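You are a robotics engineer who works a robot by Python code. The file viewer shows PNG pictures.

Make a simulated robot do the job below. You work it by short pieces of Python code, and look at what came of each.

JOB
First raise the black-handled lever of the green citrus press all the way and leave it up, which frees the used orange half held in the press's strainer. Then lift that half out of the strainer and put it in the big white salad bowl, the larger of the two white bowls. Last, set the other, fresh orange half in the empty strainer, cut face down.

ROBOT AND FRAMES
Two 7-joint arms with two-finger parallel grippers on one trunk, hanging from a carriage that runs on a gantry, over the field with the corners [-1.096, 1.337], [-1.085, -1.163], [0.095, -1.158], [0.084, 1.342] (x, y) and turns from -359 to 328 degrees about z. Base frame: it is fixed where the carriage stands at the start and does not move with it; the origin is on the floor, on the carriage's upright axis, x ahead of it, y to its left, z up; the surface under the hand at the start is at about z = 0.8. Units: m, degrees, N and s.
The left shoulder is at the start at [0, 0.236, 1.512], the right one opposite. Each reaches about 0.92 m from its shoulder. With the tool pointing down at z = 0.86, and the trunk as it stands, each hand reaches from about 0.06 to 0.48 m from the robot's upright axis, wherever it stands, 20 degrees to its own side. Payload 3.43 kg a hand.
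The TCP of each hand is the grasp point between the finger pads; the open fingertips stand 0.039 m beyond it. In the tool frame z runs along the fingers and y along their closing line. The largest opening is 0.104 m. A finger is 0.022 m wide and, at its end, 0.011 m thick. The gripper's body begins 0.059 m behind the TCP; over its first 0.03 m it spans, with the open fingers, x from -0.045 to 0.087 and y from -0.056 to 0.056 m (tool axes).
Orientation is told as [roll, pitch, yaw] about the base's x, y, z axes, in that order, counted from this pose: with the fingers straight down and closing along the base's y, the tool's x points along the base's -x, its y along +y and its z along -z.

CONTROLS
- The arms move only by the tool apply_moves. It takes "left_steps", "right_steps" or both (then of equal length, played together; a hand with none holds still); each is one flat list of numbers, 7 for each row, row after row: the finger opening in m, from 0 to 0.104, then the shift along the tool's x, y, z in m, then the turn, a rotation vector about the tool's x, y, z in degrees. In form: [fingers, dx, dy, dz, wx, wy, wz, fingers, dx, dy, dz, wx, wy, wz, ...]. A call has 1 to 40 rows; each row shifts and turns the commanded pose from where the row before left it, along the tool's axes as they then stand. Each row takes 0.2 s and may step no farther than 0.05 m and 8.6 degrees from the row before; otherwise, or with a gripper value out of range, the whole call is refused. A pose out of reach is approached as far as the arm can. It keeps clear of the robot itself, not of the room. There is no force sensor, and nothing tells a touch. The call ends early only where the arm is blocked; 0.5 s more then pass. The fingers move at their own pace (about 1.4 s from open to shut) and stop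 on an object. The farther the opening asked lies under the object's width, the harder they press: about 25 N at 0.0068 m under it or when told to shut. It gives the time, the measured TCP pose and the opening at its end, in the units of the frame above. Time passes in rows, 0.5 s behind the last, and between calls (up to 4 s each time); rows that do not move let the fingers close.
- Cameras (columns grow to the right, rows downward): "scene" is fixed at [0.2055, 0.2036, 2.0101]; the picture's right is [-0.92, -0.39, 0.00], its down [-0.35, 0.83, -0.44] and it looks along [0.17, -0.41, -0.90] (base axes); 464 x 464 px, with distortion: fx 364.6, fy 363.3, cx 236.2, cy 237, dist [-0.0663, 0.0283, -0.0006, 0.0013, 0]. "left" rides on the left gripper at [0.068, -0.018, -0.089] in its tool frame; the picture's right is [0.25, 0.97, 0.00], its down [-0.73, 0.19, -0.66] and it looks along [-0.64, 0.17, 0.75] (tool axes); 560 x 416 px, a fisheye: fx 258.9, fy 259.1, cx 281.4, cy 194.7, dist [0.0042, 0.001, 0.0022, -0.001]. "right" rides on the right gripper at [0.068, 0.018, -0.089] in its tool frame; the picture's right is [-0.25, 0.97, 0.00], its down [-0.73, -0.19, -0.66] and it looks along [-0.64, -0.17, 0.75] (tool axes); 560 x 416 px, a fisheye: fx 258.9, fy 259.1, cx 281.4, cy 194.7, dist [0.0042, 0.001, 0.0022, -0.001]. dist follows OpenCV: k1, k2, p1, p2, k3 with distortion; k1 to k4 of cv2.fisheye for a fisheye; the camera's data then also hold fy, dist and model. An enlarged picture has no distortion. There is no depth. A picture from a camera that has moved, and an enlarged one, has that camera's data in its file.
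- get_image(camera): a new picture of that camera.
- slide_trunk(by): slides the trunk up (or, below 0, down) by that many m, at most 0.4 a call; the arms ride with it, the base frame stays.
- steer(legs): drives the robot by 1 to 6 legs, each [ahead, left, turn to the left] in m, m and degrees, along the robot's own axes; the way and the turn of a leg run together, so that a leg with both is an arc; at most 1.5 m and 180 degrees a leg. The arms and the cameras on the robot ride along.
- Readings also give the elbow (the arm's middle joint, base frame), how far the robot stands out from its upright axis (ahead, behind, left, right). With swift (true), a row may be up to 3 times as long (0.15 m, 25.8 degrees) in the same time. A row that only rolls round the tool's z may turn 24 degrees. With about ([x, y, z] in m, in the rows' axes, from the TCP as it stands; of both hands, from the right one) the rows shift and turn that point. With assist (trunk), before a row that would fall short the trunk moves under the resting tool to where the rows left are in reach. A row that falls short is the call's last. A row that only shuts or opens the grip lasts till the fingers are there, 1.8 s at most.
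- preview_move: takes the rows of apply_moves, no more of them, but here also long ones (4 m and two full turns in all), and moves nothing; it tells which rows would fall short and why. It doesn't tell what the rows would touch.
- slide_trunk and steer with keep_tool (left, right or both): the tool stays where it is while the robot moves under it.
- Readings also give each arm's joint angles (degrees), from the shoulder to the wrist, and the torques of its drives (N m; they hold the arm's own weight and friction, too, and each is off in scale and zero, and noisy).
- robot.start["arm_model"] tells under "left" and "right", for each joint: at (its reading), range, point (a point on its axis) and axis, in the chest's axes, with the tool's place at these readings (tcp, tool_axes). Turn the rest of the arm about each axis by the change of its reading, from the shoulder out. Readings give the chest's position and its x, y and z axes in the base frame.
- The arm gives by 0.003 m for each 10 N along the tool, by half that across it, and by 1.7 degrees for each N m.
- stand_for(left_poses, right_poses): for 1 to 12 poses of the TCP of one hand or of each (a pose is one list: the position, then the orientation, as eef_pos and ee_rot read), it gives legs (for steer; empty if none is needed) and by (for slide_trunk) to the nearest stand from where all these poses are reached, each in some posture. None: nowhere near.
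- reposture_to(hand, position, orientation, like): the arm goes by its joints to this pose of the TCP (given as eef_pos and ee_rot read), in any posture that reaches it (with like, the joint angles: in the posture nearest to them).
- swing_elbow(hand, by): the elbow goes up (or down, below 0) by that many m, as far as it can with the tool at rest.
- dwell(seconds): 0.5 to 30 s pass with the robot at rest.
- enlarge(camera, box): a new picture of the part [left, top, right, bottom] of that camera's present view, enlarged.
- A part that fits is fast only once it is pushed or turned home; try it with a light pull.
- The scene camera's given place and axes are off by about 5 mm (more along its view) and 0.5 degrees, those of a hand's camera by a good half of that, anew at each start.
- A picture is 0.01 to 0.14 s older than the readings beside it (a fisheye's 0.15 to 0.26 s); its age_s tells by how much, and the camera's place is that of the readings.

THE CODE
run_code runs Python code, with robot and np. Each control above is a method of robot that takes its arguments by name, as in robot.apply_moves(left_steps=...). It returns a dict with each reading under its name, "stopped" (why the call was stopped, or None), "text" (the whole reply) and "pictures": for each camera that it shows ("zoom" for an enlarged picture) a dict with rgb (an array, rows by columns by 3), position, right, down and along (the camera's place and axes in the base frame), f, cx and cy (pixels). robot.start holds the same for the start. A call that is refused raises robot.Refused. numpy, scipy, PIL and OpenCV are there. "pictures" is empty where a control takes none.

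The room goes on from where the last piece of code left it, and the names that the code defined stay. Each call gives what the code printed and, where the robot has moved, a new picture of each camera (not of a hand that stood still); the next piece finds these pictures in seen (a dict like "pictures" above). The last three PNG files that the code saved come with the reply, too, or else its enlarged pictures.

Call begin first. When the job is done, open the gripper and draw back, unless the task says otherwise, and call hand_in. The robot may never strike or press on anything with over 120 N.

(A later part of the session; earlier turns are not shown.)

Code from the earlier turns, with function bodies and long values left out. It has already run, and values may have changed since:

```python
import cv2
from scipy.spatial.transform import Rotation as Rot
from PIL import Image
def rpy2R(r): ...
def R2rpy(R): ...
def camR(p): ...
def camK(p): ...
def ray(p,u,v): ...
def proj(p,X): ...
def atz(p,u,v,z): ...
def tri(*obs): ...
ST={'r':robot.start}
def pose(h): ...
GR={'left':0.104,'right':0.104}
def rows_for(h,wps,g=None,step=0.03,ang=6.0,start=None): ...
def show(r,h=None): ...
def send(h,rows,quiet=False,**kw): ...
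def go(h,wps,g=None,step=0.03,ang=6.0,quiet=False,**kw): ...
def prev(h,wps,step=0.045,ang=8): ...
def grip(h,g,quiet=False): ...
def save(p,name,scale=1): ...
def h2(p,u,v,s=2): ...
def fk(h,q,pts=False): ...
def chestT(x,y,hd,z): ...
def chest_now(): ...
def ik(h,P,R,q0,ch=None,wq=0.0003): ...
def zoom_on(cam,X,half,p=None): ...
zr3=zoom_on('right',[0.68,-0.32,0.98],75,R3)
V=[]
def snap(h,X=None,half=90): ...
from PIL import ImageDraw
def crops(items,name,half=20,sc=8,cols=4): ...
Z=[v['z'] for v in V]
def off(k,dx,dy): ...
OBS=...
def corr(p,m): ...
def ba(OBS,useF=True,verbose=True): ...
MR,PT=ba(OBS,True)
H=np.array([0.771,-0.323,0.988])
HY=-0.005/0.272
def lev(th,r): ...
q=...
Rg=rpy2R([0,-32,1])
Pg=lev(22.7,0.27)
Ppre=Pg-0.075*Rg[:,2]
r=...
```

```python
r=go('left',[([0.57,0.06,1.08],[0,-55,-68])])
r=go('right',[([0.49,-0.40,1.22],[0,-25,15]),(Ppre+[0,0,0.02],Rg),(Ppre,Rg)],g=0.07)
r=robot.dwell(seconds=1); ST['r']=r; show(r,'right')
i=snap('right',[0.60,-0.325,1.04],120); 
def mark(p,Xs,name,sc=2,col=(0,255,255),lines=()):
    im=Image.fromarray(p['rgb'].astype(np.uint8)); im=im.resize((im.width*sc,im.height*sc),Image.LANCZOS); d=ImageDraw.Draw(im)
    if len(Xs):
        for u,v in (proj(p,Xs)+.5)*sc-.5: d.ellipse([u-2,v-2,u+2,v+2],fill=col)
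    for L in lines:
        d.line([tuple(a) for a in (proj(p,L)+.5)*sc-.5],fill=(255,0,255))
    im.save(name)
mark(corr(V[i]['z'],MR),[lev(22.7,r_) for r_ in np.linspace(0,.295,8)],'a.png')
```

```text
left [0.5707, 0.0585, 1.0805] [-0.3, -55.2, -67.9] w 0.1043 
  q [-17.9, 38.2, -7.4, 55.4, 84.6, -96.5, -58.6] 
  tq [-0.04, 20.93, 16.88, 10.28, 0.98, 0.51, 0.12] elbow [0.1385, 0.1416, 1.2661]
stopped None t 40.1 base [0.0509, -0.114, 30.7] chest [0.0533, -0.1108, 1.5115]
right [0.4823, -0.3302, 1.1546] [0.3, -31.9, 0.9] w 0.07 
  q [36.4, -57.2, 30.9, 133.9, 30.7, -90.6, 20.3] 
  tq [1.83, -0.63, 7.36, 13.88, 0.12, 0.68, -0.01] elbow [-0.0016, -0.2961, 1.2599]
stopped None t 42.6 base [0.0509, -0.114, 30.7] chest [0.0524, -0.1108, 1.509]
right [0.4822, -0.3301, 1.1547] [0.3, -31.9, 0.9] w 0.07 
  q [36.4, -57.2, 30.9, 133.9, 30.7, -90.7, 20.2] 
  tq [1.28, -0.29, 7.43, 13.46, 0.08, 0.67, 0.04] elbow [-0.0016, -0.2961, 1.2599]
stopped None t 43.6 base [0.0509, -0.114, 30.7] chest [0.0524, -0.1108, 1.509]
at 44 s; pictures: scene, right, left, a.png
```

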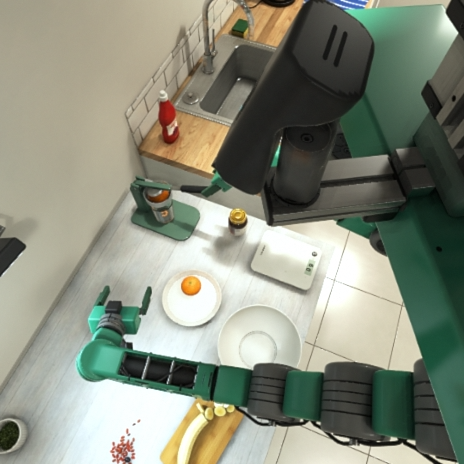

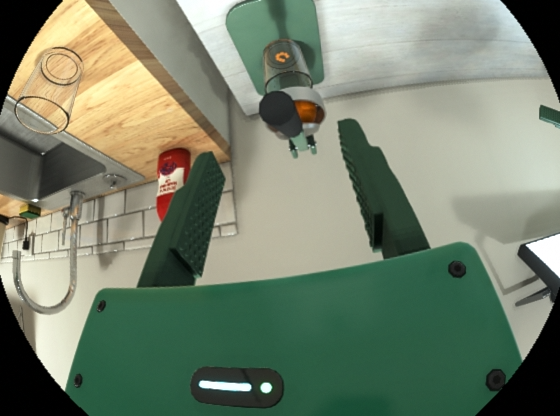

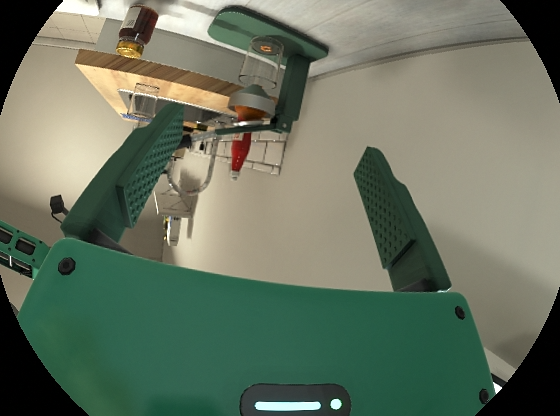

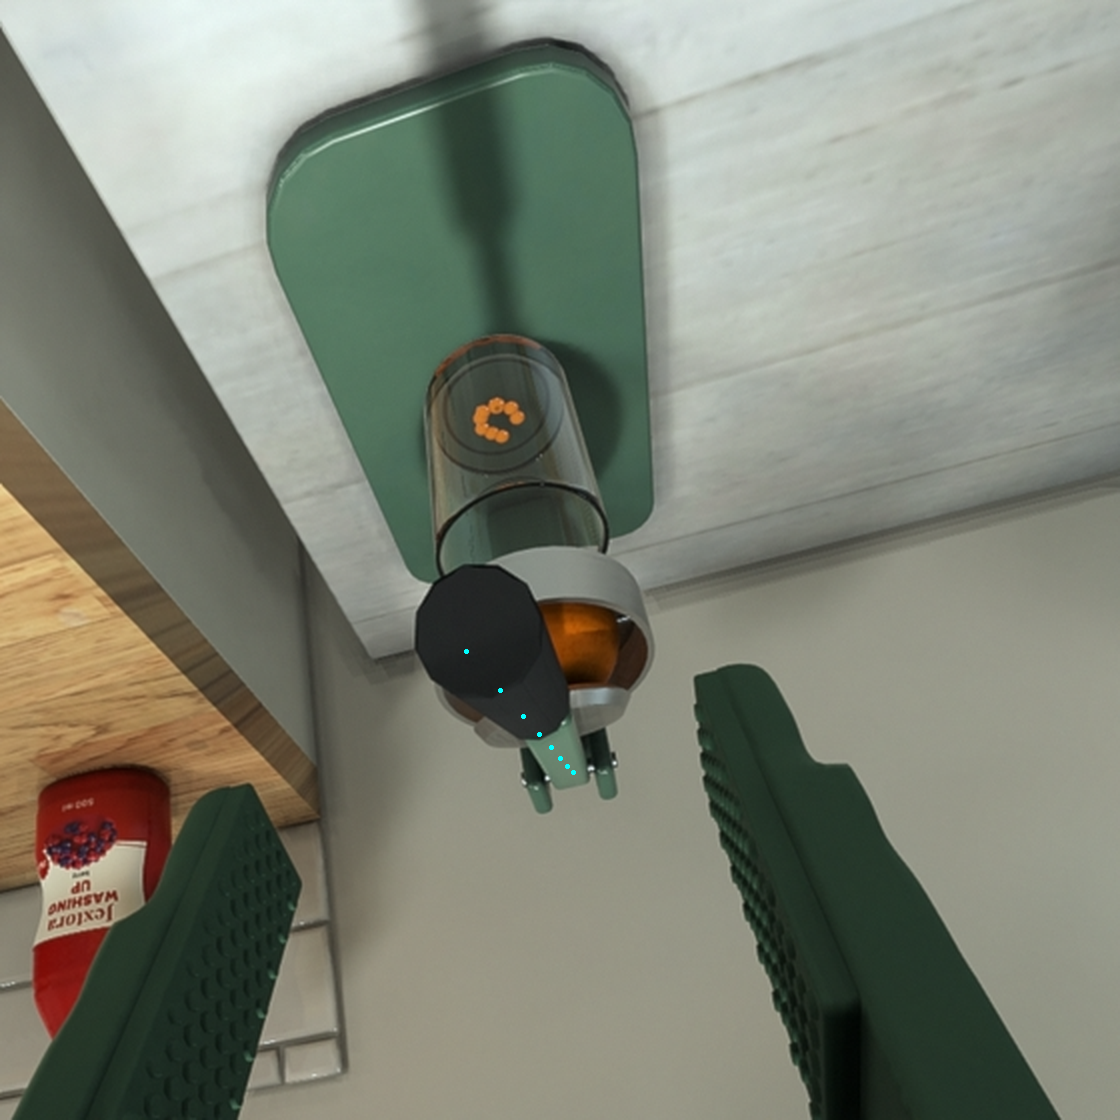

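```python
Z4=V[4]['z']
OBS['hend'].append(h2(Z4,478,630)); OBS['dropA'].append(h2(Z4,517,417)); OBS['dropB'].append(h2(Z4,501,436)); OBS['dropC'].append(h2(Z4,497,406)); OBS['pin'].append(h2(Z4,617,761))
OBS['pin2']=[h2(Z4,523,782),(Z[3],143.5,448.0)]
OBS['corner']=[h2(Z4,373,660),h2(Z[3],93,795),h2(zr3,341,472)]
ba(OBS,False); MR,PT=ba(OBS,True)
L3=seen['left']; zl3=zoom_on('left',[0.70,-0.32,0.98],80,L3); save(zl3,'a.png',2)
```

```text
mount [ 0.285   0.153  -0.0828 -0.491   3.9434 -7.7189] sd [0.0975 0.0966 0.0983 0.8829 0.9724 0.8937] finger [ 11.   39.   11.  -20.   52.3] cost 65.44715975109747 None
jar [ 0.4319 -0.391   0.9016] [0.8253 0.6706 1.2798] [0.4, 1.9, 1.2, 2.1, 2.6, 3.1]
stem [ 0.4907 -0.1173  0.8421] [0.9501 0.7775 1.3036] [1.2, 3.0, 0.9, 2.5, 2.4, 1.0, 0.6]
dropA [ 0.7037 -0.3185  0.8326] [0.5657 0.646  1.4321] [2.1, 0.8, 2.0, 1.1, 0.4, 0.8]
dropB [ 0.7113 -0.3273  0.8332] [0.6602 0.7533 1.4275] [2.0, 0.8, 2.2, 0.6, 0.8]
dropC [ 0.6943 -0.3269  0.8327] [0.5608 0.6524 1.4201] [2.0, 0.8, 2.1, 1.3, 0.4, 0.7]
pin [ 0.7699 -0.3019  0.9893] [0.7587 0.6737 1.129 ] [1.5, 1.3, 3.0, 1.3, 0.8]
hend [ 0.5003 -0.3296  1.1021] [0.821  0.6324 0.9893] [0.4, 1.1, 0.6]
pin2 [ 0.7698 -0.3503  0.9902] [2.1994 0.7729 2.0405] [0.2, 0.2]
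corner [ 0.8928 -0.4527  0.8049] [2.854  1.1207 2.7702] [0.6, 1.4, 0.8]
mount [ 0.0347 -0.3066  0.121   4.019  -1.2875 -7.5292] sd [0.0873 0.0606 0.0807 0.2426 0.5121 0.791 ] finger [ 10.5153  35.5436  10.6127 -33.2491  52.5438] cost 104.9506172664645 [np.float64(0.5), np.float64(0.7), np.float64(0.1), np.float64(0.3), np.float64(0.4), np.float64(0.4), np.float64(0.2), np.float64(0.3)]
jar [ 0.4315 -0.3884  0.8975] [0.7074 0.5765 1.0063] [1.2, 1.4, 1.3, 2.8, 3.0, 2.8]
stem [ 0.4926 -0.1142  0.8371] [0.7554 0.6397 1.0086] [1.5, 1.5, 1.8, 2.7, 3.4, 2.1, 2.0]
dropA [ 0.7048 -0.317   0.8292] [0.5104 0.6124 1.1108] [2.4, 1.7, 2.1, 2.4, 0.4, 1.5]
dropB [ 0.7126 -0.3259  0.8299] [0.5965 0.722  1.1493] [2.5, 1.5, 2.0, 0.8, 1.3]
dropC [ 0.6954 -0.3254  0.8293] [0.5051 0.6158 1.0992] [2.3, 1.7, 2.1, 2.6, 0.4, 1.6]
pin [ 0.772  -0.301   0.9857] [0.6484 0.6691 0.8714] [1.8, 1.3, 2.8, 2.6, 0.7]
hend [ 0.4982 -0.326   1.099 ] [0.6733 0.3651 0.6698] [1.2, 0.2, 0.6]
pin2 [ 0.769 -0.349  0.987] [2.2066 0.7311 1.8222] [0.9, 0.9]
corner [ 0.8912 -0.4527  0.8029] [2.8563 1.1167 2.6149] [0.5, 0.5, 0.8]
at 44 s; pictures: a.png
```

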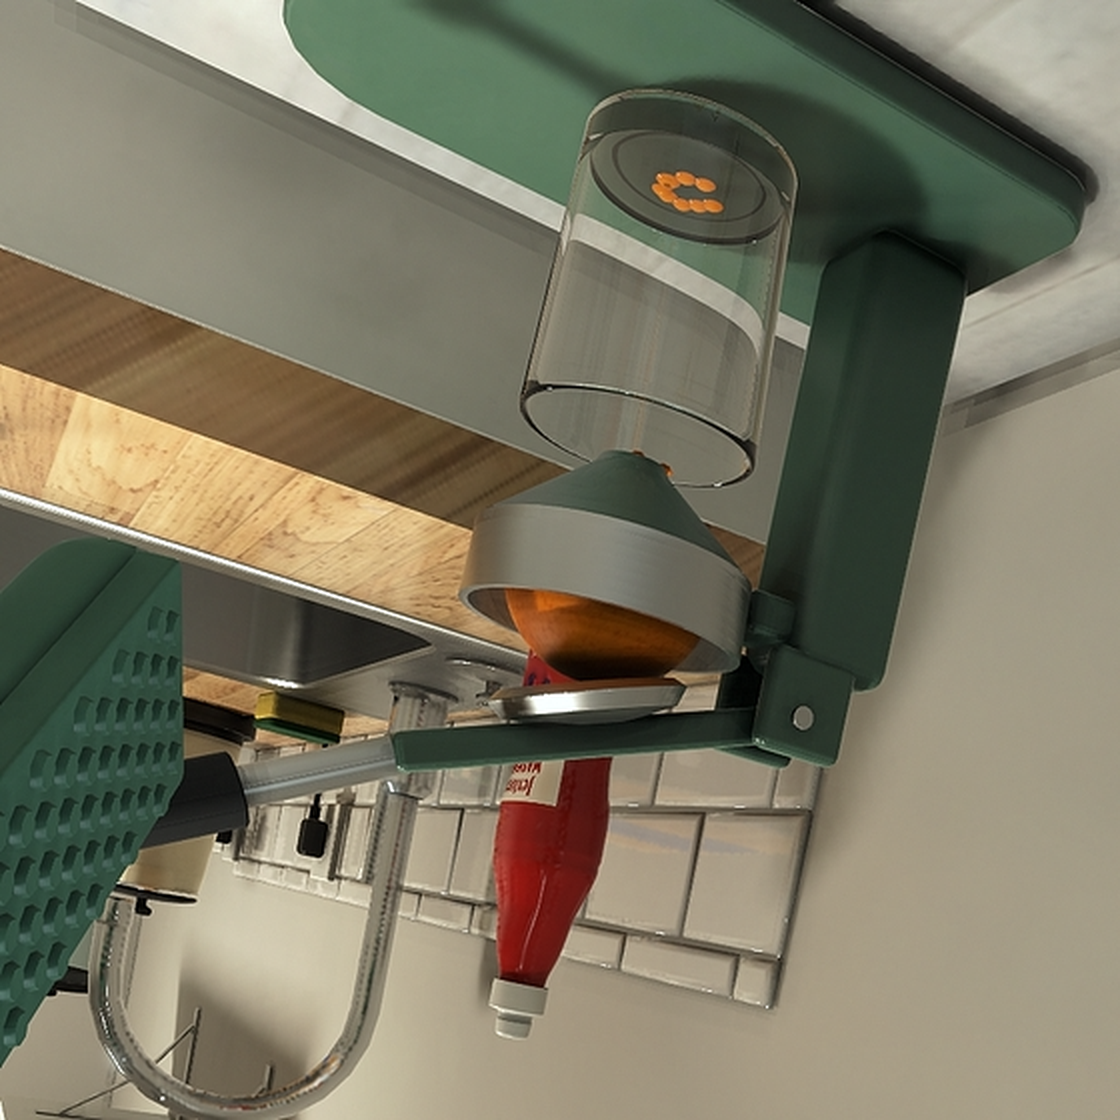

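```python
H=np.array([0.771,-0.3252,0.9865]); HY=-0.0013/0.272
Rg=rpy2R([0,-32,0.3]); Pg=lev(22.5,0.27)
r=go('right',[(Pg-0.04*Rg[:,2],Rg),(Pg,Rg)],g=0.05,step=0.012)
r=robot.dwell(seconds=0.5); ST['r']=r; show(r,'right'); print(Pg)
z=robot.enlarge(camera='right',box=[170,90,390,310])['pictures']['zoom']
P,R=pose('right')
mark(corr(z,MR),[lev(22.5,r_) for r_ in np.linspace(0,.295,8)],'a.png',lines=[[P+R@[0,0,-0.03],P+R@[0,0,0.036]]])
```

```text
right [0.5226, -0.3263, 1.0915] [0.1, -31.9, 0.5] w 0.0503 
  q [33.9, -48.1, 28.2, 121.2, 25.8, -82.4, 19.7] 
  tq [1.43, 1.8, 8.03, 13.87, 0.02, 0.77, 0.02] elbow [0.0346, -0.3074, 1.2361]
stopped None t 45.8 base [0.0509, -0.114, 30.7] chest [0.0524, -0.1108, 1.509]
right [0.5225, -0.3263, 1.0917] [0.1, -31.9, 0.5] w 0.0503 
  q [33.9, -48.1, 28.2, 121.2, 25.8, -82.4, 19.7] 
  tq [1.39, 2.31, 8.11, 13.67, 0.07, 0.69, 0.05] elbow [0.0346, -0.3074, 1.2361]
stopped None t 46.3 base [0.0509, -0.114, 30.7] chest [0.0524, -0.1108, 1.509]
[ 0.5216 -0.3264  1.0898]
at 46 s; pictures: scene, right, a.png
```

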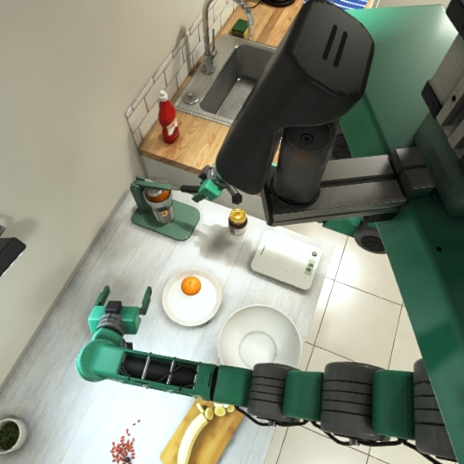

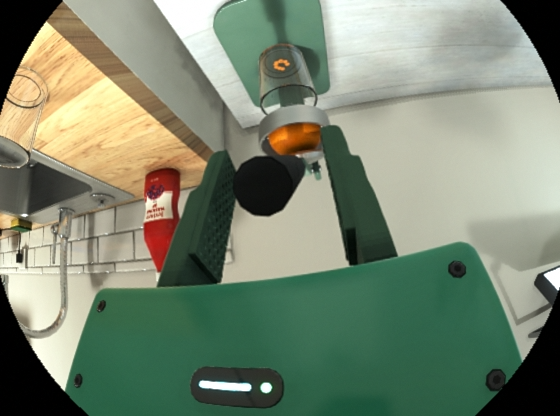

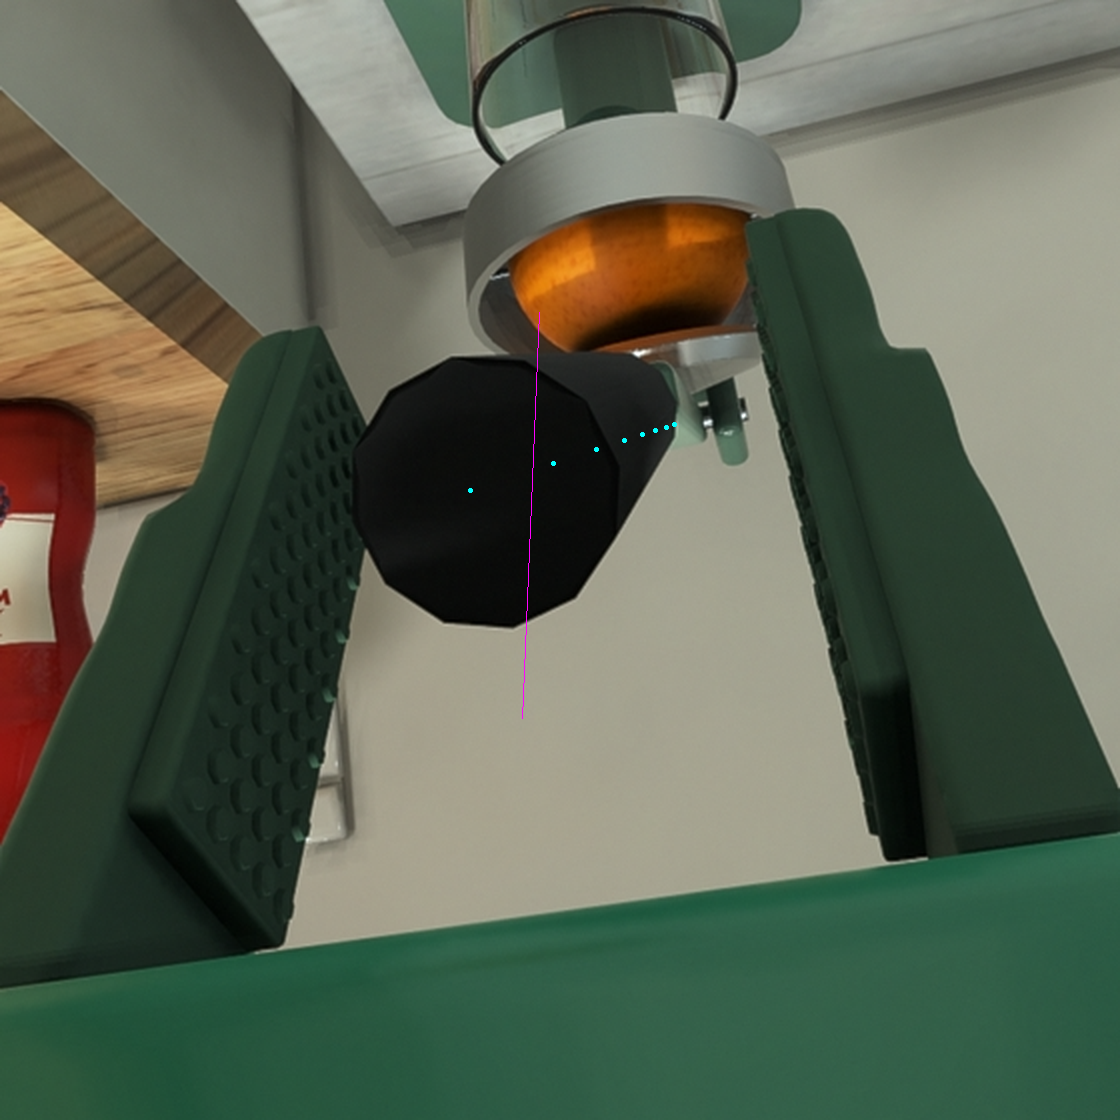

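```python
zc=corr(z,MR); o,d1=ray(*h2(zc,353,491)); o,d2=ray(*h2(zc,620,491)); o,dc=ray(*h2(zc,487,491))
E=lev(22.5,0.295); L=np.linalg.norm(E-o); print('diam',np.arccos(d1@d2)*L,'centre',o+dc*L,'in tool',R.T@(o+dc*L-P))
r=send('right',[[0.05,0,0.0012,0,0,0,0]],quiet=True)
r=grip('right',0.027); r=grip('right',0.019)
r=robot.dwell(seconds=0.5); ST['r']=r; show(r,'right')
```

```text
diam 0.02166917805089414 centre [ 0.4988 -0.3252  1.0996] in tool [ 0.0159  0.0013 -0.0192]
right [0.522, -0.3241, 1.0902] [0.0, -31.8, 0.0] w 0.0271 
  q [33.4, -48.2, 28.2, 121.2, 25.1, -82.1, 20.6] 
  tq [1.32, 2.48, 8.0, 13.64, 0.03, 0.69, 0.03] elbow [0.0328, -0.3078, 1.2358]
stopped None t 47.7 base [0.0509, -0.114, 30.7] chest [0.0524, -0.1108, 1.509]
right [0.5223, -0.3259, 1.091] [-0.2, -32.0, 0.5] w 0.0229 
  q [33.5, -48.2, 28.1, 121.2, 25.1, -81.9, 20.1] 
  tq [-0.72, 1.67, 7.92, 14.86, 0.58, 0.94, -0.01] elbow [0.0328, -0.3078, 1.2358]
stopped None t 48.7 base [0.0509, -0.114, 30.7] chest [0.0526, -0.1111, 1.509]
right [0.5223, -0.3259, 1.091] [-0.3, -32.0, 0.6] w 0.0229 
  q [33.6, -48.2, 28.1, 121.2, 25.0, -81.8, 20.0] 
  tq [0.13, 1.61, 7.85, 13.89, 0.47, 0.78, 0.09] elbow [0.0328, -0.3078, 1.2358]
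stopped None t 49.2 base [0.0509, -0.114, 30.7] chest [0.0525, -0.111, 1.509]
at 49 s; pictures: scene, right
```

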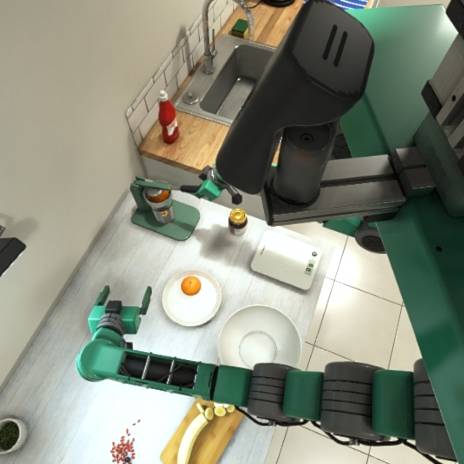

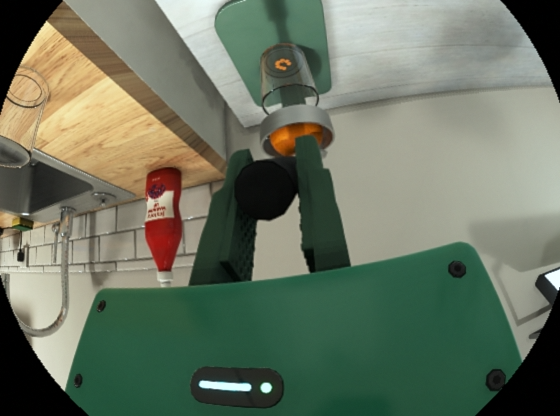

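```python
TH=22.8; RL=0.2698
def arc(th1,de=0.0,dth=2.5,g=None,dy=0.0):
    global TH,Rc
    n=max(1,int(np.ceil(abs(th1-TH)/dth))); ths=np.linspace(TH,th1,n+1); rows=[]
    g=GR['right'] if g is None else g
    for a,b in zip(ths[:-1],ths[1:]):
        dp=lev(b,RL)-lev(a,RL)+[0,dy/n,0]; rv=Rc.T@np.array([0,de/n,0])
        rows.append([g,*(Rc.T@dp),*rv]); Rc=Rc@Rot.from_rotvec(np.radians(rv)).as_matrix()
    r=send('right',rows); TH=th1
    P=np.array(r['right_eef_pos'])-H; print('theta',np.degrees(np.arctan2(P[2],-P[0])),'r',np.hypot(P[0],P[2]),'want',lev(th1,RL))
    return r
Rc=Rg.copy()
r=arc(41,dy=-0.0007)
zl=robot.enlarge(camera='left',box=[160,0,380,220])['pictures']['zoom']; save(zl,'a.png',2)
```

```text
right [0.5658, -0.3267, 1.1609] [-0.3, -31.5, 0.6] w 0.0229 
  q [33.0, -40.8, 38.1, 117.3, 32.1, -100.2, 28.2] 
  tq [-0.88, 7.43, 10.62, 15.06, 0.82, 2.16, 0.1] elbow [0.0944, -0.3093, 1.2237]
stopped None t 51.2 base [0.0509, -0.114, 30.7] chest [0.0521, -0.1112, 1.509]
theta 40.36129439454077 r 0.2692998329000596 want [ 0.5674 -0.3262  1.1635]
at 51 s; pictures: scene, right, a.png
```

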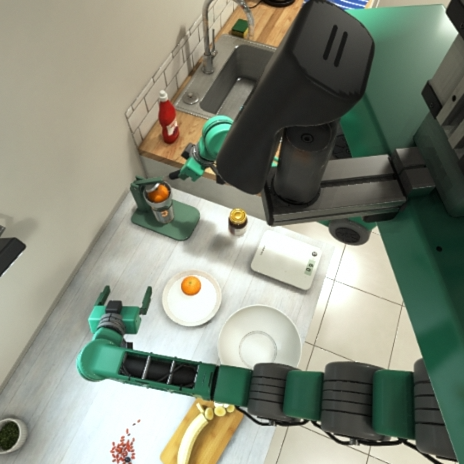

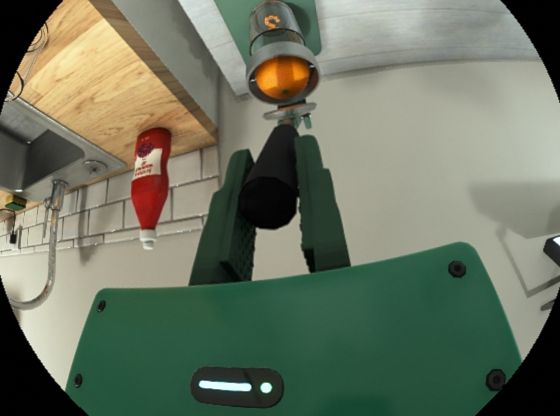

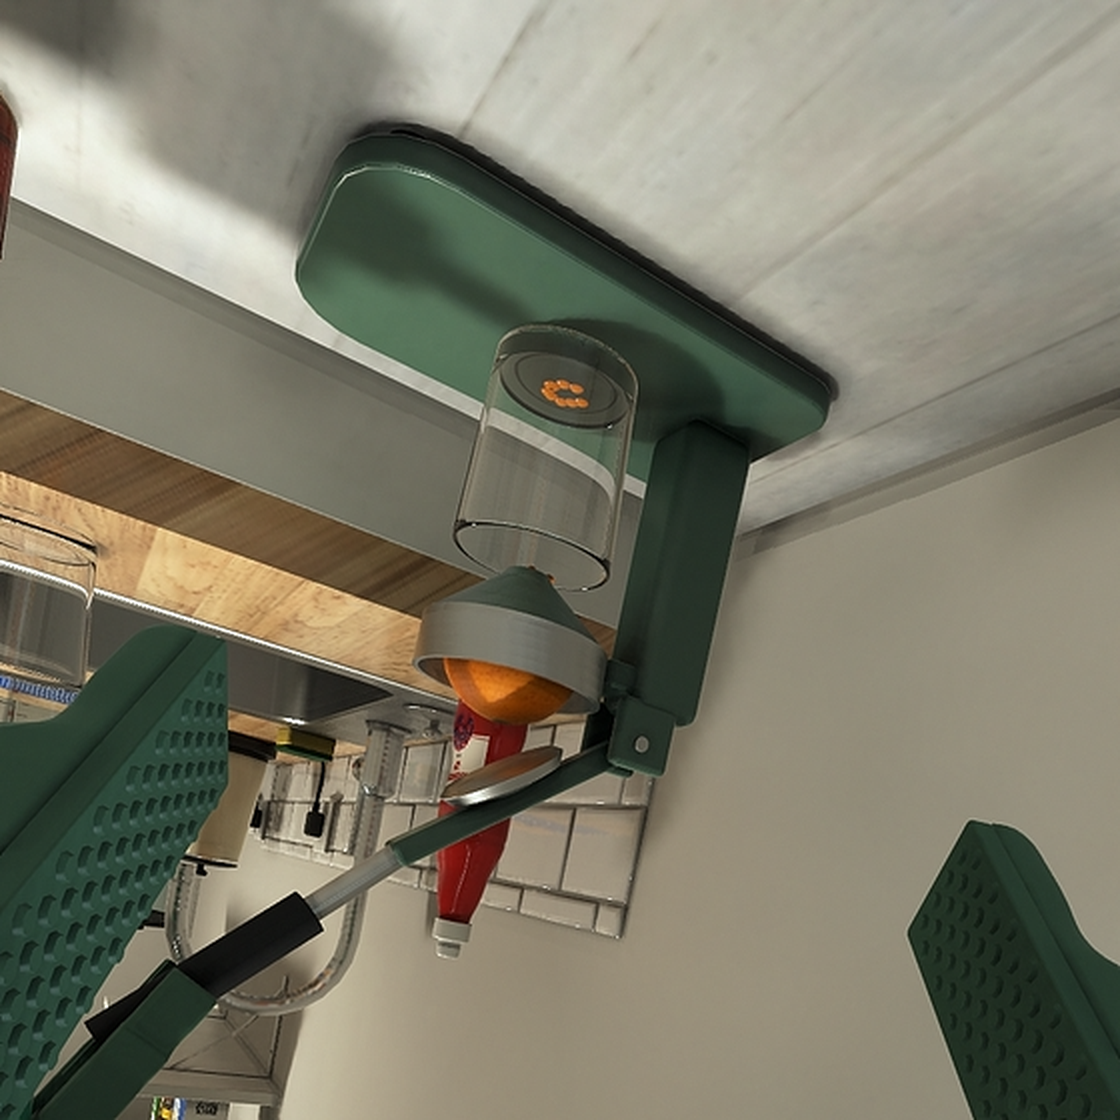

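```python
ZL0=zl
r=arc(70,de=8,dy=-0.0005)
zl=robot.enlarge(camera='left',box=[160,0,440,280])['pictures']['zoom']; save(zl,'a.png',2)
```

```text
right [0.6777, -0.3257, 1.2402] [-0.1, -23.9, 0.3] w 0.0229 
  q [32.2, -13.4, 50.6, 88.3, 45.9, -127.1, 43.5] 
  tq [-1.46, 15.49, 11.84, 10.93, 0.75, 1.41, 0.12] elbow [0.2628, -0.3151, 1.2491]
stopped None t 54.1 base [0.0509, -0.114, 30.7] chest [0.0527, -0.1115, 1.5125]
theta 69.80863829849756 r 0.27031200491284135 want [ 0.6787 -0.3256  1.24  ]
at 54 s; pictures: scene, right, a.png
```

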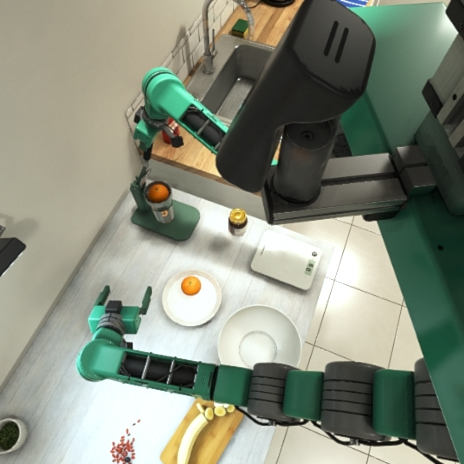

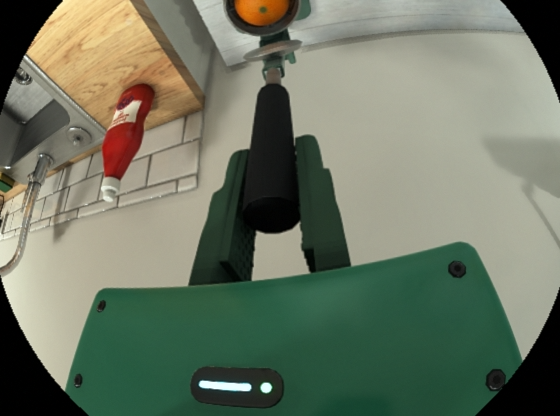

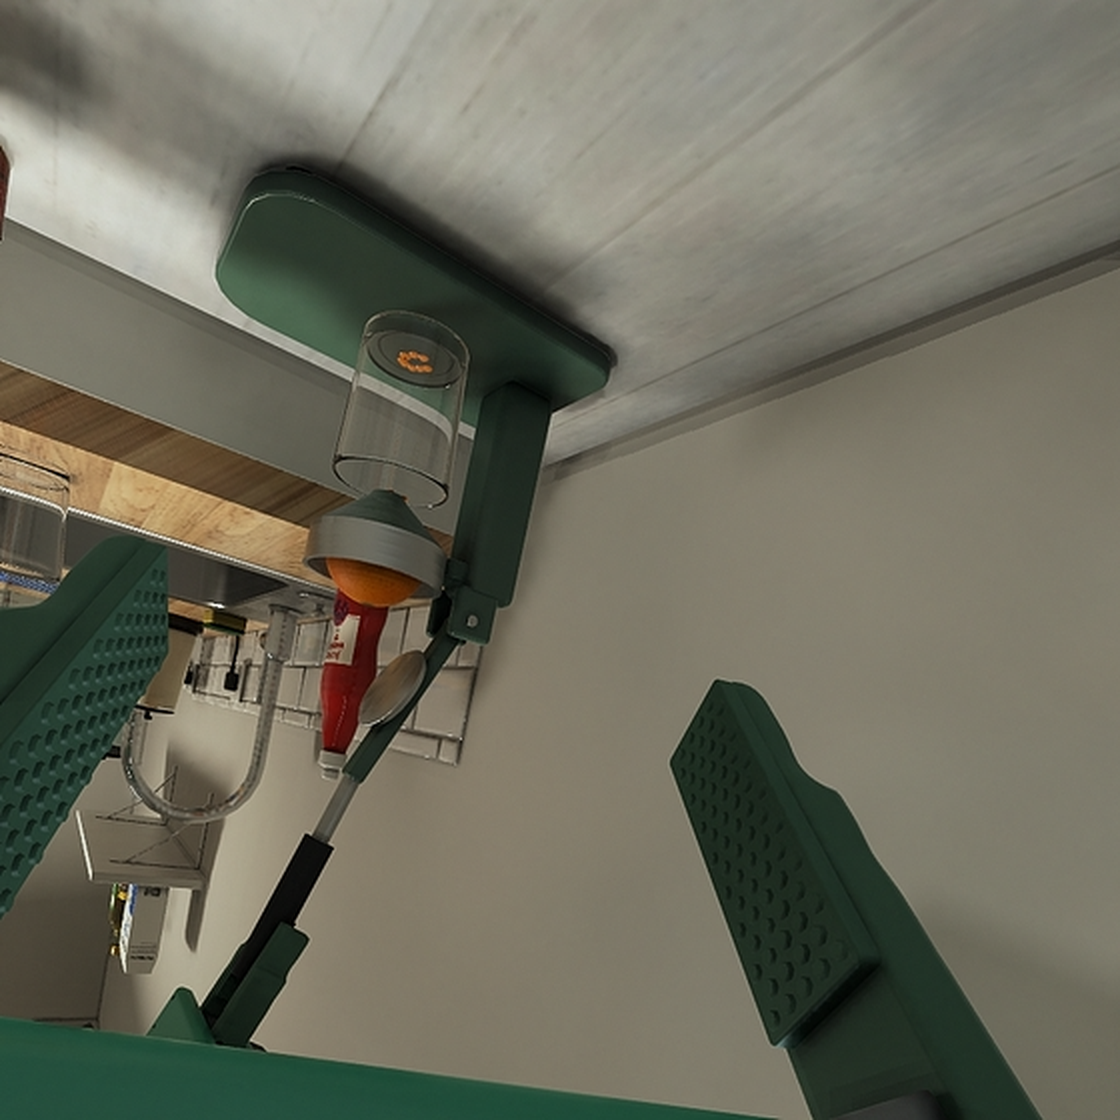

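```python
def aty(p,u,v,y):
    o,d=ray(p,u,v); return o+d*(y-o[1])/d[1]
pinL=aty(*h2(zl,472,621),-0.301); hs=aty(*h2(zl,318,843),-0.3255); print(pinL,hs,np.degrees(np.arctan2((hs-pinL)[2],-(hs-pinL)[0])))
ZL1=zl
for th in (78,83,87,90):
    r=arc(th,de=0.0,dth=2)
zl=robot.enlarge(camera='left',box=[160,0,440,280])['pictures']['zoom']; save(zl,'a.png',2)
```

```text
[ 0.7656 -0.301   0.9841] [ 0.6946 -0.3255  1.1596] 67.9793915412199
right [0.7148, -0.3244, 1.2504] [0.0, -23.6, 0.3] w 0.0229 
  q [32.2, -5.4, 50.0, 80.4, 45.7, -126.8, 43.4] 
  tq [0.7, 18.19, 12.04, 11.59, -0.02, 0.88, -0.02] elbow [0.2982, -0.3171, 1.2595]
stopped None t 55.3 base [0.0509, -0.114, 30.7] chest [0.053, -0.1112, 1.5123]
theta 77.97791562154329 r 0.26981780890074686 want [ 0.7149 -0.3255  1.2504]
right [0.7358, -0.3259, 1.2562] [0.1, -23.8, 0.4] w 0.0229 
  q [32.1, 0.0, 47.9, 76.5, 44.8, -125.3, 42.5] 
  tq [3.03, 18.71, 12.54, 11.11, -0.33, 0.1, 0.12] elbow [0.319, -0.3169, 1.2732]
stopped None t 56.3 base [0.0509, -0.114, 30.7] chest [0.0529, -0.111, 1.5125]
theta 82.56405101567161 r 0.2719873710303476 want [ 0.7381 -0.3254  1.2543]
right [0.7549, -0.3251, 1.2559] [0.1, -23.9, 0.3] w 0.0229 
  q [32.1, 4.2, 46.6, 72.6, 43.8, -123.8, 41.7] 
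  tq [3.01, 18.81, 11.48, 10.73, -0.38, 0.23, -0.03] elbow [0.3323, -0.3172, 1.2751]
stopped None t 57.1 base [0.0509, -0.114, 30.7] chest [0.0531, -0.1111, 1.5123]
theta 86.57993247392811 r 0.2698806588105194 want [ 0.7569 -0.3253  1.2559]
right [0.771, -0.3251, 1.2575] [0.1, -23.9, 0.3] w 0.0229 
  q [32.0, 7.7, 45.2, 69.5, 42.9, -122.2, 40.8] 
  tq [0.8, 21.0, 12.01, 10.7, -0.07, 0.59, -0.02] elbow [0.3447, -0.316, 1.2818]
stopped None t 58.0 base [0.0509, -0.114, 30.7] chest [0.0529, -0.1113, 1.5123]
theta 90.0 r 0.271 want [ 0.771  -0.3252  1.2563]
at 58 s; pictures: scene, right, a.png
```

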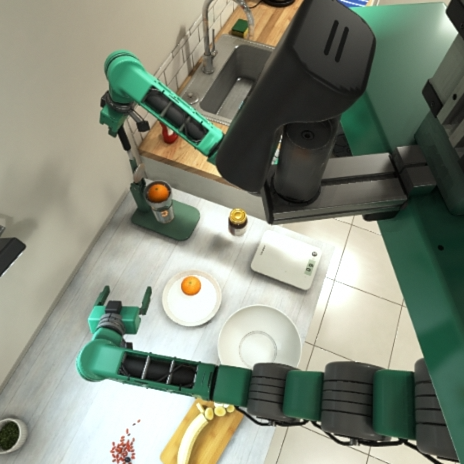

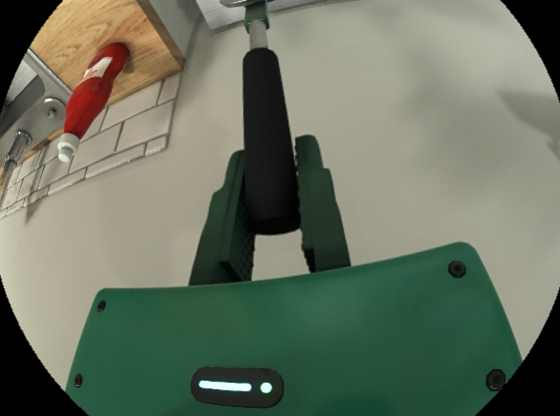

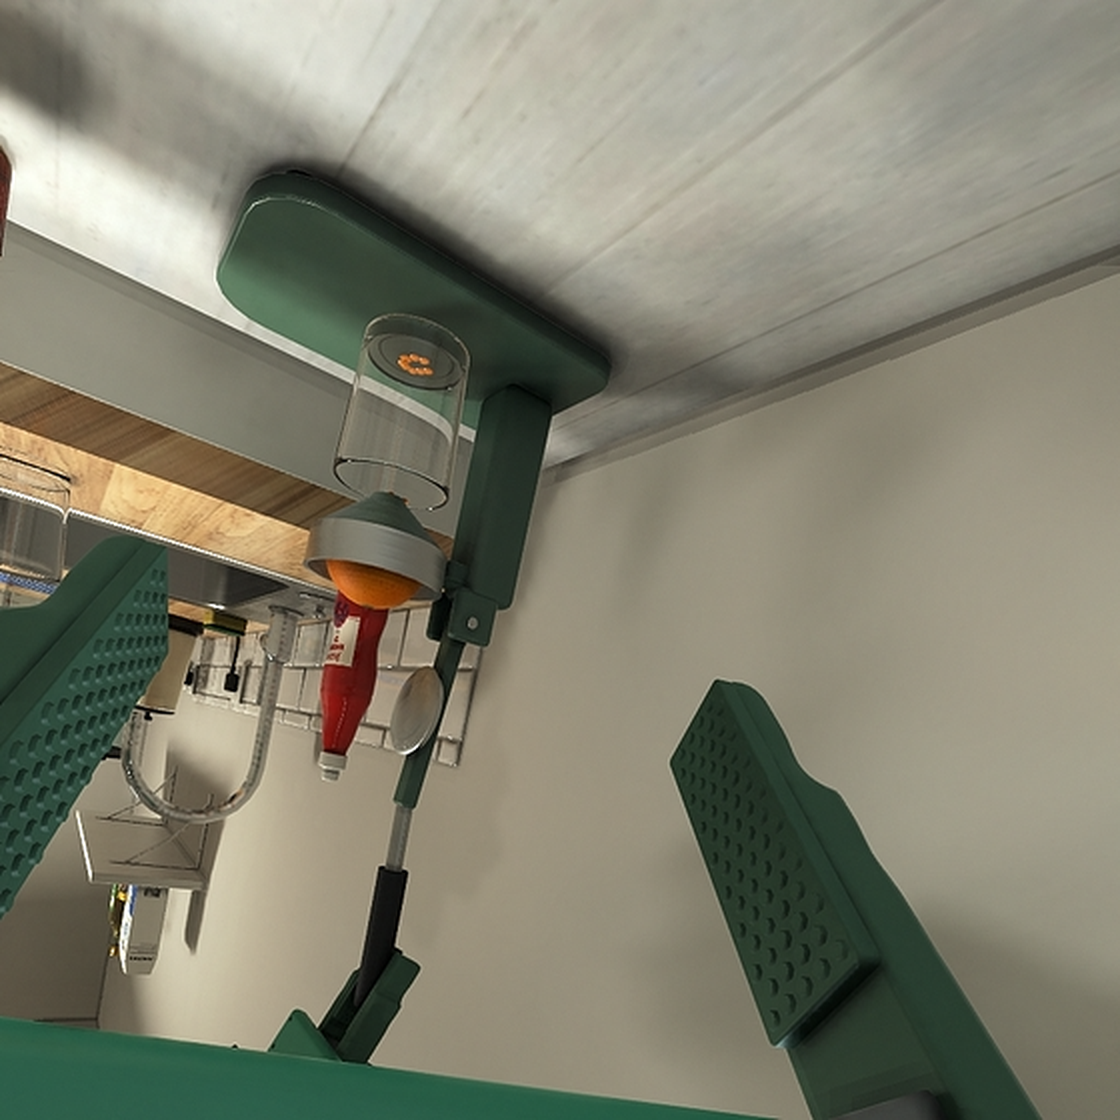

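```python
def gray(p): return cv2.cvtColor(p['rgb'],cv2.COLOR_RGB2GRAY).astype(np.float32)
ZL2=zl
for th in np.arange(92,105,2):
    r=arc(float(th),dth=1)
    z=robot.enlarge(camera='left',box=[160,0,440,280])['pictures']['zoom']
    a,b=gray(ZL2),gray(z)
    s1=cv2.phaseCorrelate(a[235:325,150:260].copy(),b[235:325,150:260].copy())[0]; s2=cv2.phaseCorrelate(a[220:330,20:80].copy(),b[220:330,20:80].copy())[0]
    print('shift press',np.round(s1,2),'bg',np.round(s2,2))
    if r['right_joint torques'][5]>1.7 or r['stopped']: break
save(z,'a.png',2)
```

```text
right [0.7798, -0.3254, 1.2565] [0.1, -23.9, 0.3] w 0.0229 
  q [32.0, 9.7, 44.3, 67.7, 42.3, -121.2, 40.2] 
  tq [2.61, 21.41, 12.17, 10.85, -0.28, 0.36, -0.02] elbow [0.3548, -0.3197, 1.2904]
stopped None t 58.7 base [0.0509, -0.114, 30.7] chest [0.053, -0.1111, 1.5123]
theta 91.86675718162272 r 0.2701433693430212 want [ 0.7804 -0.3252  1.2561]
shift press [0.08 0.08] bg [ 0.03 -0.07]
right [0.7909, -0.3248, 1.2577] [0.1, -24.0, 0.3] w 0.0229 
  q [31.9, 11.9, 43.2, 65.8, 41.4, -119.8, 39.5] 
  tq [0.09, 19.55, 11.21, 10.49, 0.3, 0.64, 0.0] elbow [0.3608, -0.3187, 1.292]
stopped None t 59.5 base [0.0509, -0.114, 30.7] chest [0.0538, -0.1124, 1.5115]
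theta 94.19670443085697 r 0.27192912679593556 want [ 0.7898 -0.3251  1.2556]
shift press [0.3  0.07] bg [ 0.14 -0.06]
right [0.8007, -0.3257, 1.256] [0.1, -24.0, 0.3] w 0.0229 
  q [31.8, 14.2, 42.1, 63.7, 40.6, -118.5, 38.7] 
  tq [-0.6, 20.54, 11.39, 10.37, 0.46, 0.77, 0.01] elbow [0.3676, -0.3188, 1.2979]
stopped None t 60.2 base [0.0509, -0.114, 30.7] chest [0.0537, -0.1124, 1.5115]
theta 96.2888514554274 r 0.27113159166721973 want [ 0.7992 -0.3251  1.2548]
shift press [ 0.26 -0.  ] bg [ 0.13 -0.15]
right [0.8077, -0.3249, 1.2548] [0.1, -23.9, 0.3] w 0.0229 
  q [31.9, 16.1, 41.1, 62.0, 40.0, -117.3, 38.1] 
  tq [-0.01, 21.55, 11.99, 11.01, 0.2, 0.62, -0.01] elbow [0.3742, -0.3177, 1.3]
stopped None t 61.0 base [0.0509, -0.114, 30.7] chest [0.0537, -0.1123, 1.5115]
theta 97.7889888335547 r 0.27079841210760436 want [ 0.8085 -0.325   1.2537]
shift press [ 0.18 -0.08] bg [ 0.11 -0.06]
right [0.8184, -0.3249, 1.2542] [0.0, -23.8, 0.4] w 0.0229 
  q [31.9, 18.4, 39.8, 60.0, 39.2, -115.8, 37.2] 
  tq [1.33, 21.63, 11.91, 10.86, -0.1, 0.27, -0.01] elbow [0.384, -0.3191, 1.3022]
stopped None t 61.7 base [0.0509, -0.114, 30.7] chest [0.0538, -0.1121, 1.5115]
theta 100.04094278701967 r 0.27186402851425556 want [ 0.8179 -0.325   1.2522]
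shift press [ 0.12 -0.02] bg [ 0.06 -0.05]
right [0.8262, -0.3243, 1.2518] [0.1, -24.0, 0.3] w 0.0229 
  q [31.8, 20.5, 38.6, 58.2, 38.4, -114.4, 36.6] 
  tq [-0.26, 22.75, 11.43, 10.18, 0.2, 0.49, -0.02] elbow [0.3893, -0.3161, 1.31]
stopped None t 62.4 base [0.0509, -0.114, 30.7] chest [0.0538, -0.1124, 1.5115]
theta 101.7536268982047 r 0.27098178905601755 want [ 0.8271 -0.3249  1.2504]
shift press [ 0.21 -0.01] bg [ 0.07 -0.08]
right [0.8346, -0.3243, 1.2502] [0.1, -24.0, 0.3] w 0.0229 
  q [31.8, 22.6, 37.3, 56.2, 37.5, -112.7, 35.7] 
  tq [0.49, 23.28, 11.49, 9.85, 0.2, 0.37, -0.01] elbow [0.3944, -0.3171, 1.3119]
stopped None t 63.3 base [0.0509, -0.114, 30.7] chest [0.0537, -0.1123, 1.5115]
theta 103.55981422225938 r 0.2712612209660643 want [ 0.8363 -0.3249  1.2483]
shift press [ 0.17 -0.16] bg [ 0.03 -0.1 ]
at 63 s; pictures: scene, right, a.png
```

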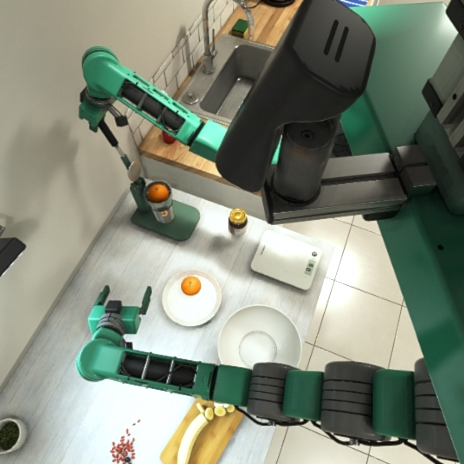

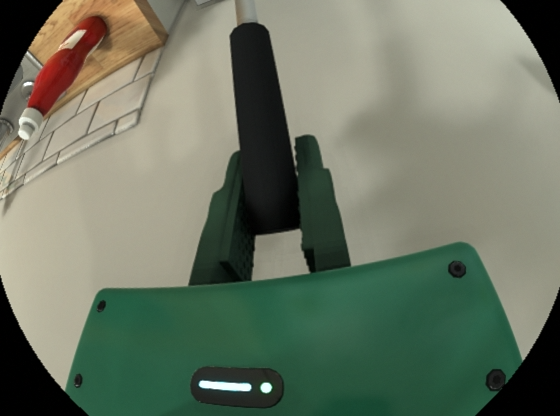

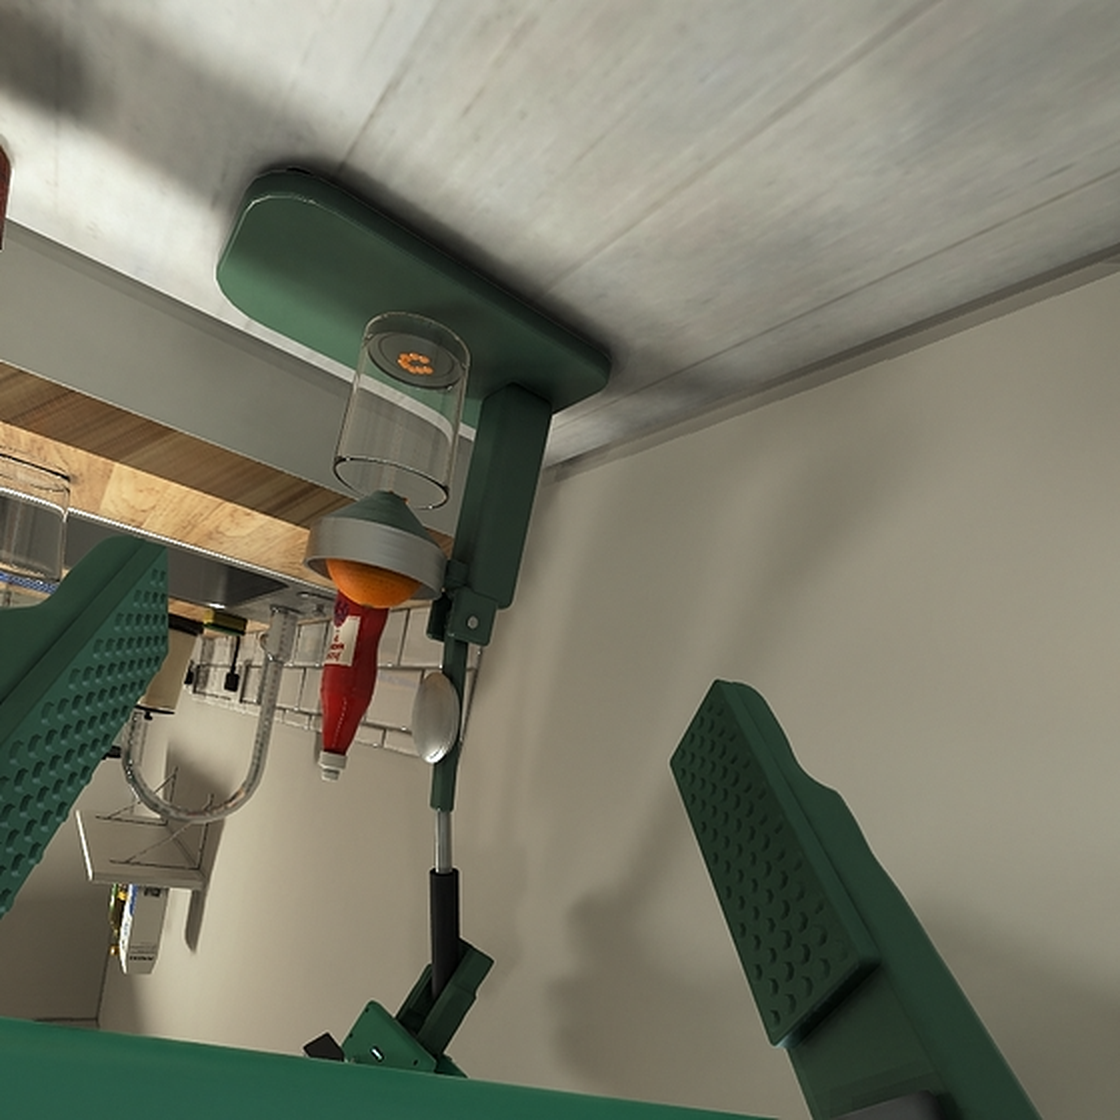

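```python
pinL=aty(*h2(z,472,622),-0.301); hs=aty(*h2(z,444,872),-0.3255); print(pinL,hs,np.degrees(np.arctan2((hs-pinL)[2],-(hs-pinL)[0])))
print('tile corner',tri(h2(corr(Z4,MR),346,1072),h2(corr(zr3,MR),346,1086),h2(zl3,776,1005)))
print('tile corner',tri(h2(corr(Z4,MR),346,1072),h2(z,459,767)))
print('wood/wall corner',tri(h2(corr(Z4,MR),319,820),h2(corr(zr3,MR),279,723),h2(corr(Z[0],MR),897,730)))
print(ik('right',lev(112,RL),[0,-24,0],ST['r']['right_joint angles']))
```

```text
[ 0.767  -0.301   0.9851] [ 0.8019 -0.3255  1.1706] 100.66439473768018
tile corner (array([ 0.9009, -0.5046,  1.0909]), [0.0018, 0.0028, 0.003])
tile corner (array([ 0.8988, -0.5021,  1.0919]), [0.0, 0.0])
wood/wall corner (array([ 0.9015, -0.5083,  0.9138]), [0.002, 0.0014, 0.0025])
(array([  31.6,   40. ,   10. ,   64.2,   35.8, -109.7,   34.6]), 0.0, 0.0, array([ 0.426, -0.319,  1.313]))
at 63 s; pictures: none, as the robot has not moved
```

```python
def handle_u(z):
    g=gray(z); row=g[445:455,190:270].mean(0); idx=np.where(row<0.45*np.median(row))[0]; return 190+idx.mean()
print(handle_u(z))
for th in (105.5,107,108.5,110):
    r=arc(float(th),dth=0.75)
    z=robot.enlarge(camera='left',box=[160,0,440,280])['pictures']['zoom']
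    a,b=gray(ZL2),gray(z)
    s1=cv2.phaseCorrelate(a[235:325,150:260].copy(),b[235:325,150:260].copy())[0]; s2=cv2.phaseCorrelate(a[220:330,20:80].copy(),b[220:330,20:80].copy())[0]
    hs=aty(z,handle_u(z),449.5,-0.3255)
    print('shift press',np.round(s1,2),'bg',np.round(s2,2),'handle',handle_u(z),np.degrees(np.arctan2((hs-pinL)[2],-(hs-pinL)[0])))
    if r['right_joint torques'][5]>1.4 or r['stopped'] or abs(s1[0]-s2[0])>0.7: break
save(z,'a.png',2)
```

```text
221.5
right [0.8431, -0.3245, 1.2497] [0.1, -24.0, 0.3] w 0.0229 
  q [31.8, 24.3, 36.3, 54.8, 36.9, -111.6, 35.1] 
  tq [-1.58, 21.85, 11.68, 10.31, 0.5, 0.51, 0.11] elbow [0.3971, -0.318, 1.3165]
stopped None t 64.2 base [0.0509, -0.114, 30.7] chest [0.0538, -0.1124, 1.5115]
theta 105.31956837161512 r 0.2728967753565439 want [ 0.8431 -0.3249  1.2465]
shift press [ 0.16 -0.2 ] bg [ 0.06 -0.1 ] handle 224.5 102.34479658050148
right [0.8497, -0.3253, 1.2477] [0.1, -24.0, 0.3] w 0.0229 
  q [31.7, 26.1, 35.1, 53.2, 36.2, -110.3, 34.4] 
  tq [-0.82, 23.12, 11.72, 10.5, 0.3, 0.43, -0.01] elbow [0.4039, -0.3184, 1.3218]
stopped None t 65.0 base [0.0509, -0.114, 30.7] chest [0.0539, -0.1124, 1.5115]
theta 106.76764266024443 r 0.2727986986772481 want [ 0.8499 -0.3248  1.2445]
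shift press [ 0.17 -0.09] bg [ 0.13 -0.09] handle 227.5 103.87028049901228
right [0.8578, -0.3244, 1.2444] [0.0, -24.0, 0.3] w 0.0229 
  q [31.7, 28.0, 33.9, 51.5, 35.5, -108.7, 33.6] 
  tq [-0.55, 23.79, 11.63, 10.44, 0.31, 0.31, 0.0] elbow [0.409, -0.3173, 1.3273]
stopped None t 65.7 base [0.0509, -0.114, 30.7] chest [0.0538, -0.1124, 1.5115]
theta 108.60140907367297 r 0.2721151410708341 want [ 0.8566 -0.3248  1.2424]
shift press [ 0.17 -0.07] bg [ 0.08 -0.12] handle 230.5 105.31794731589189
right [0.8633, -0.3249, 1.2435] [0.0, -23.8, 0.2] w 0.0229 
  q [31.7, 29.9, 32.6, 49.9, 34.8, -107.3, 33.0] 
  tq [-0.91, 24.37, 12.25, 11.2, 0.41, 0.48, -0.03] elbow [0.4149, -0.3177, 1.3318]
stopped None t 66.5 base [0.0509, -0.114, 30.7] chest [0.0538, -0.1124, 1.5115]
theta 109.75544474531222 r 0.27307195022557695 want [ 0.8633 -0.3248  1.24  ]
shift press [ 0.17 -0.14] bg [ 0.1  -0.11] handle 233.5 106.78977043701353
at 66 s; pictures: scene, right, a.png
```

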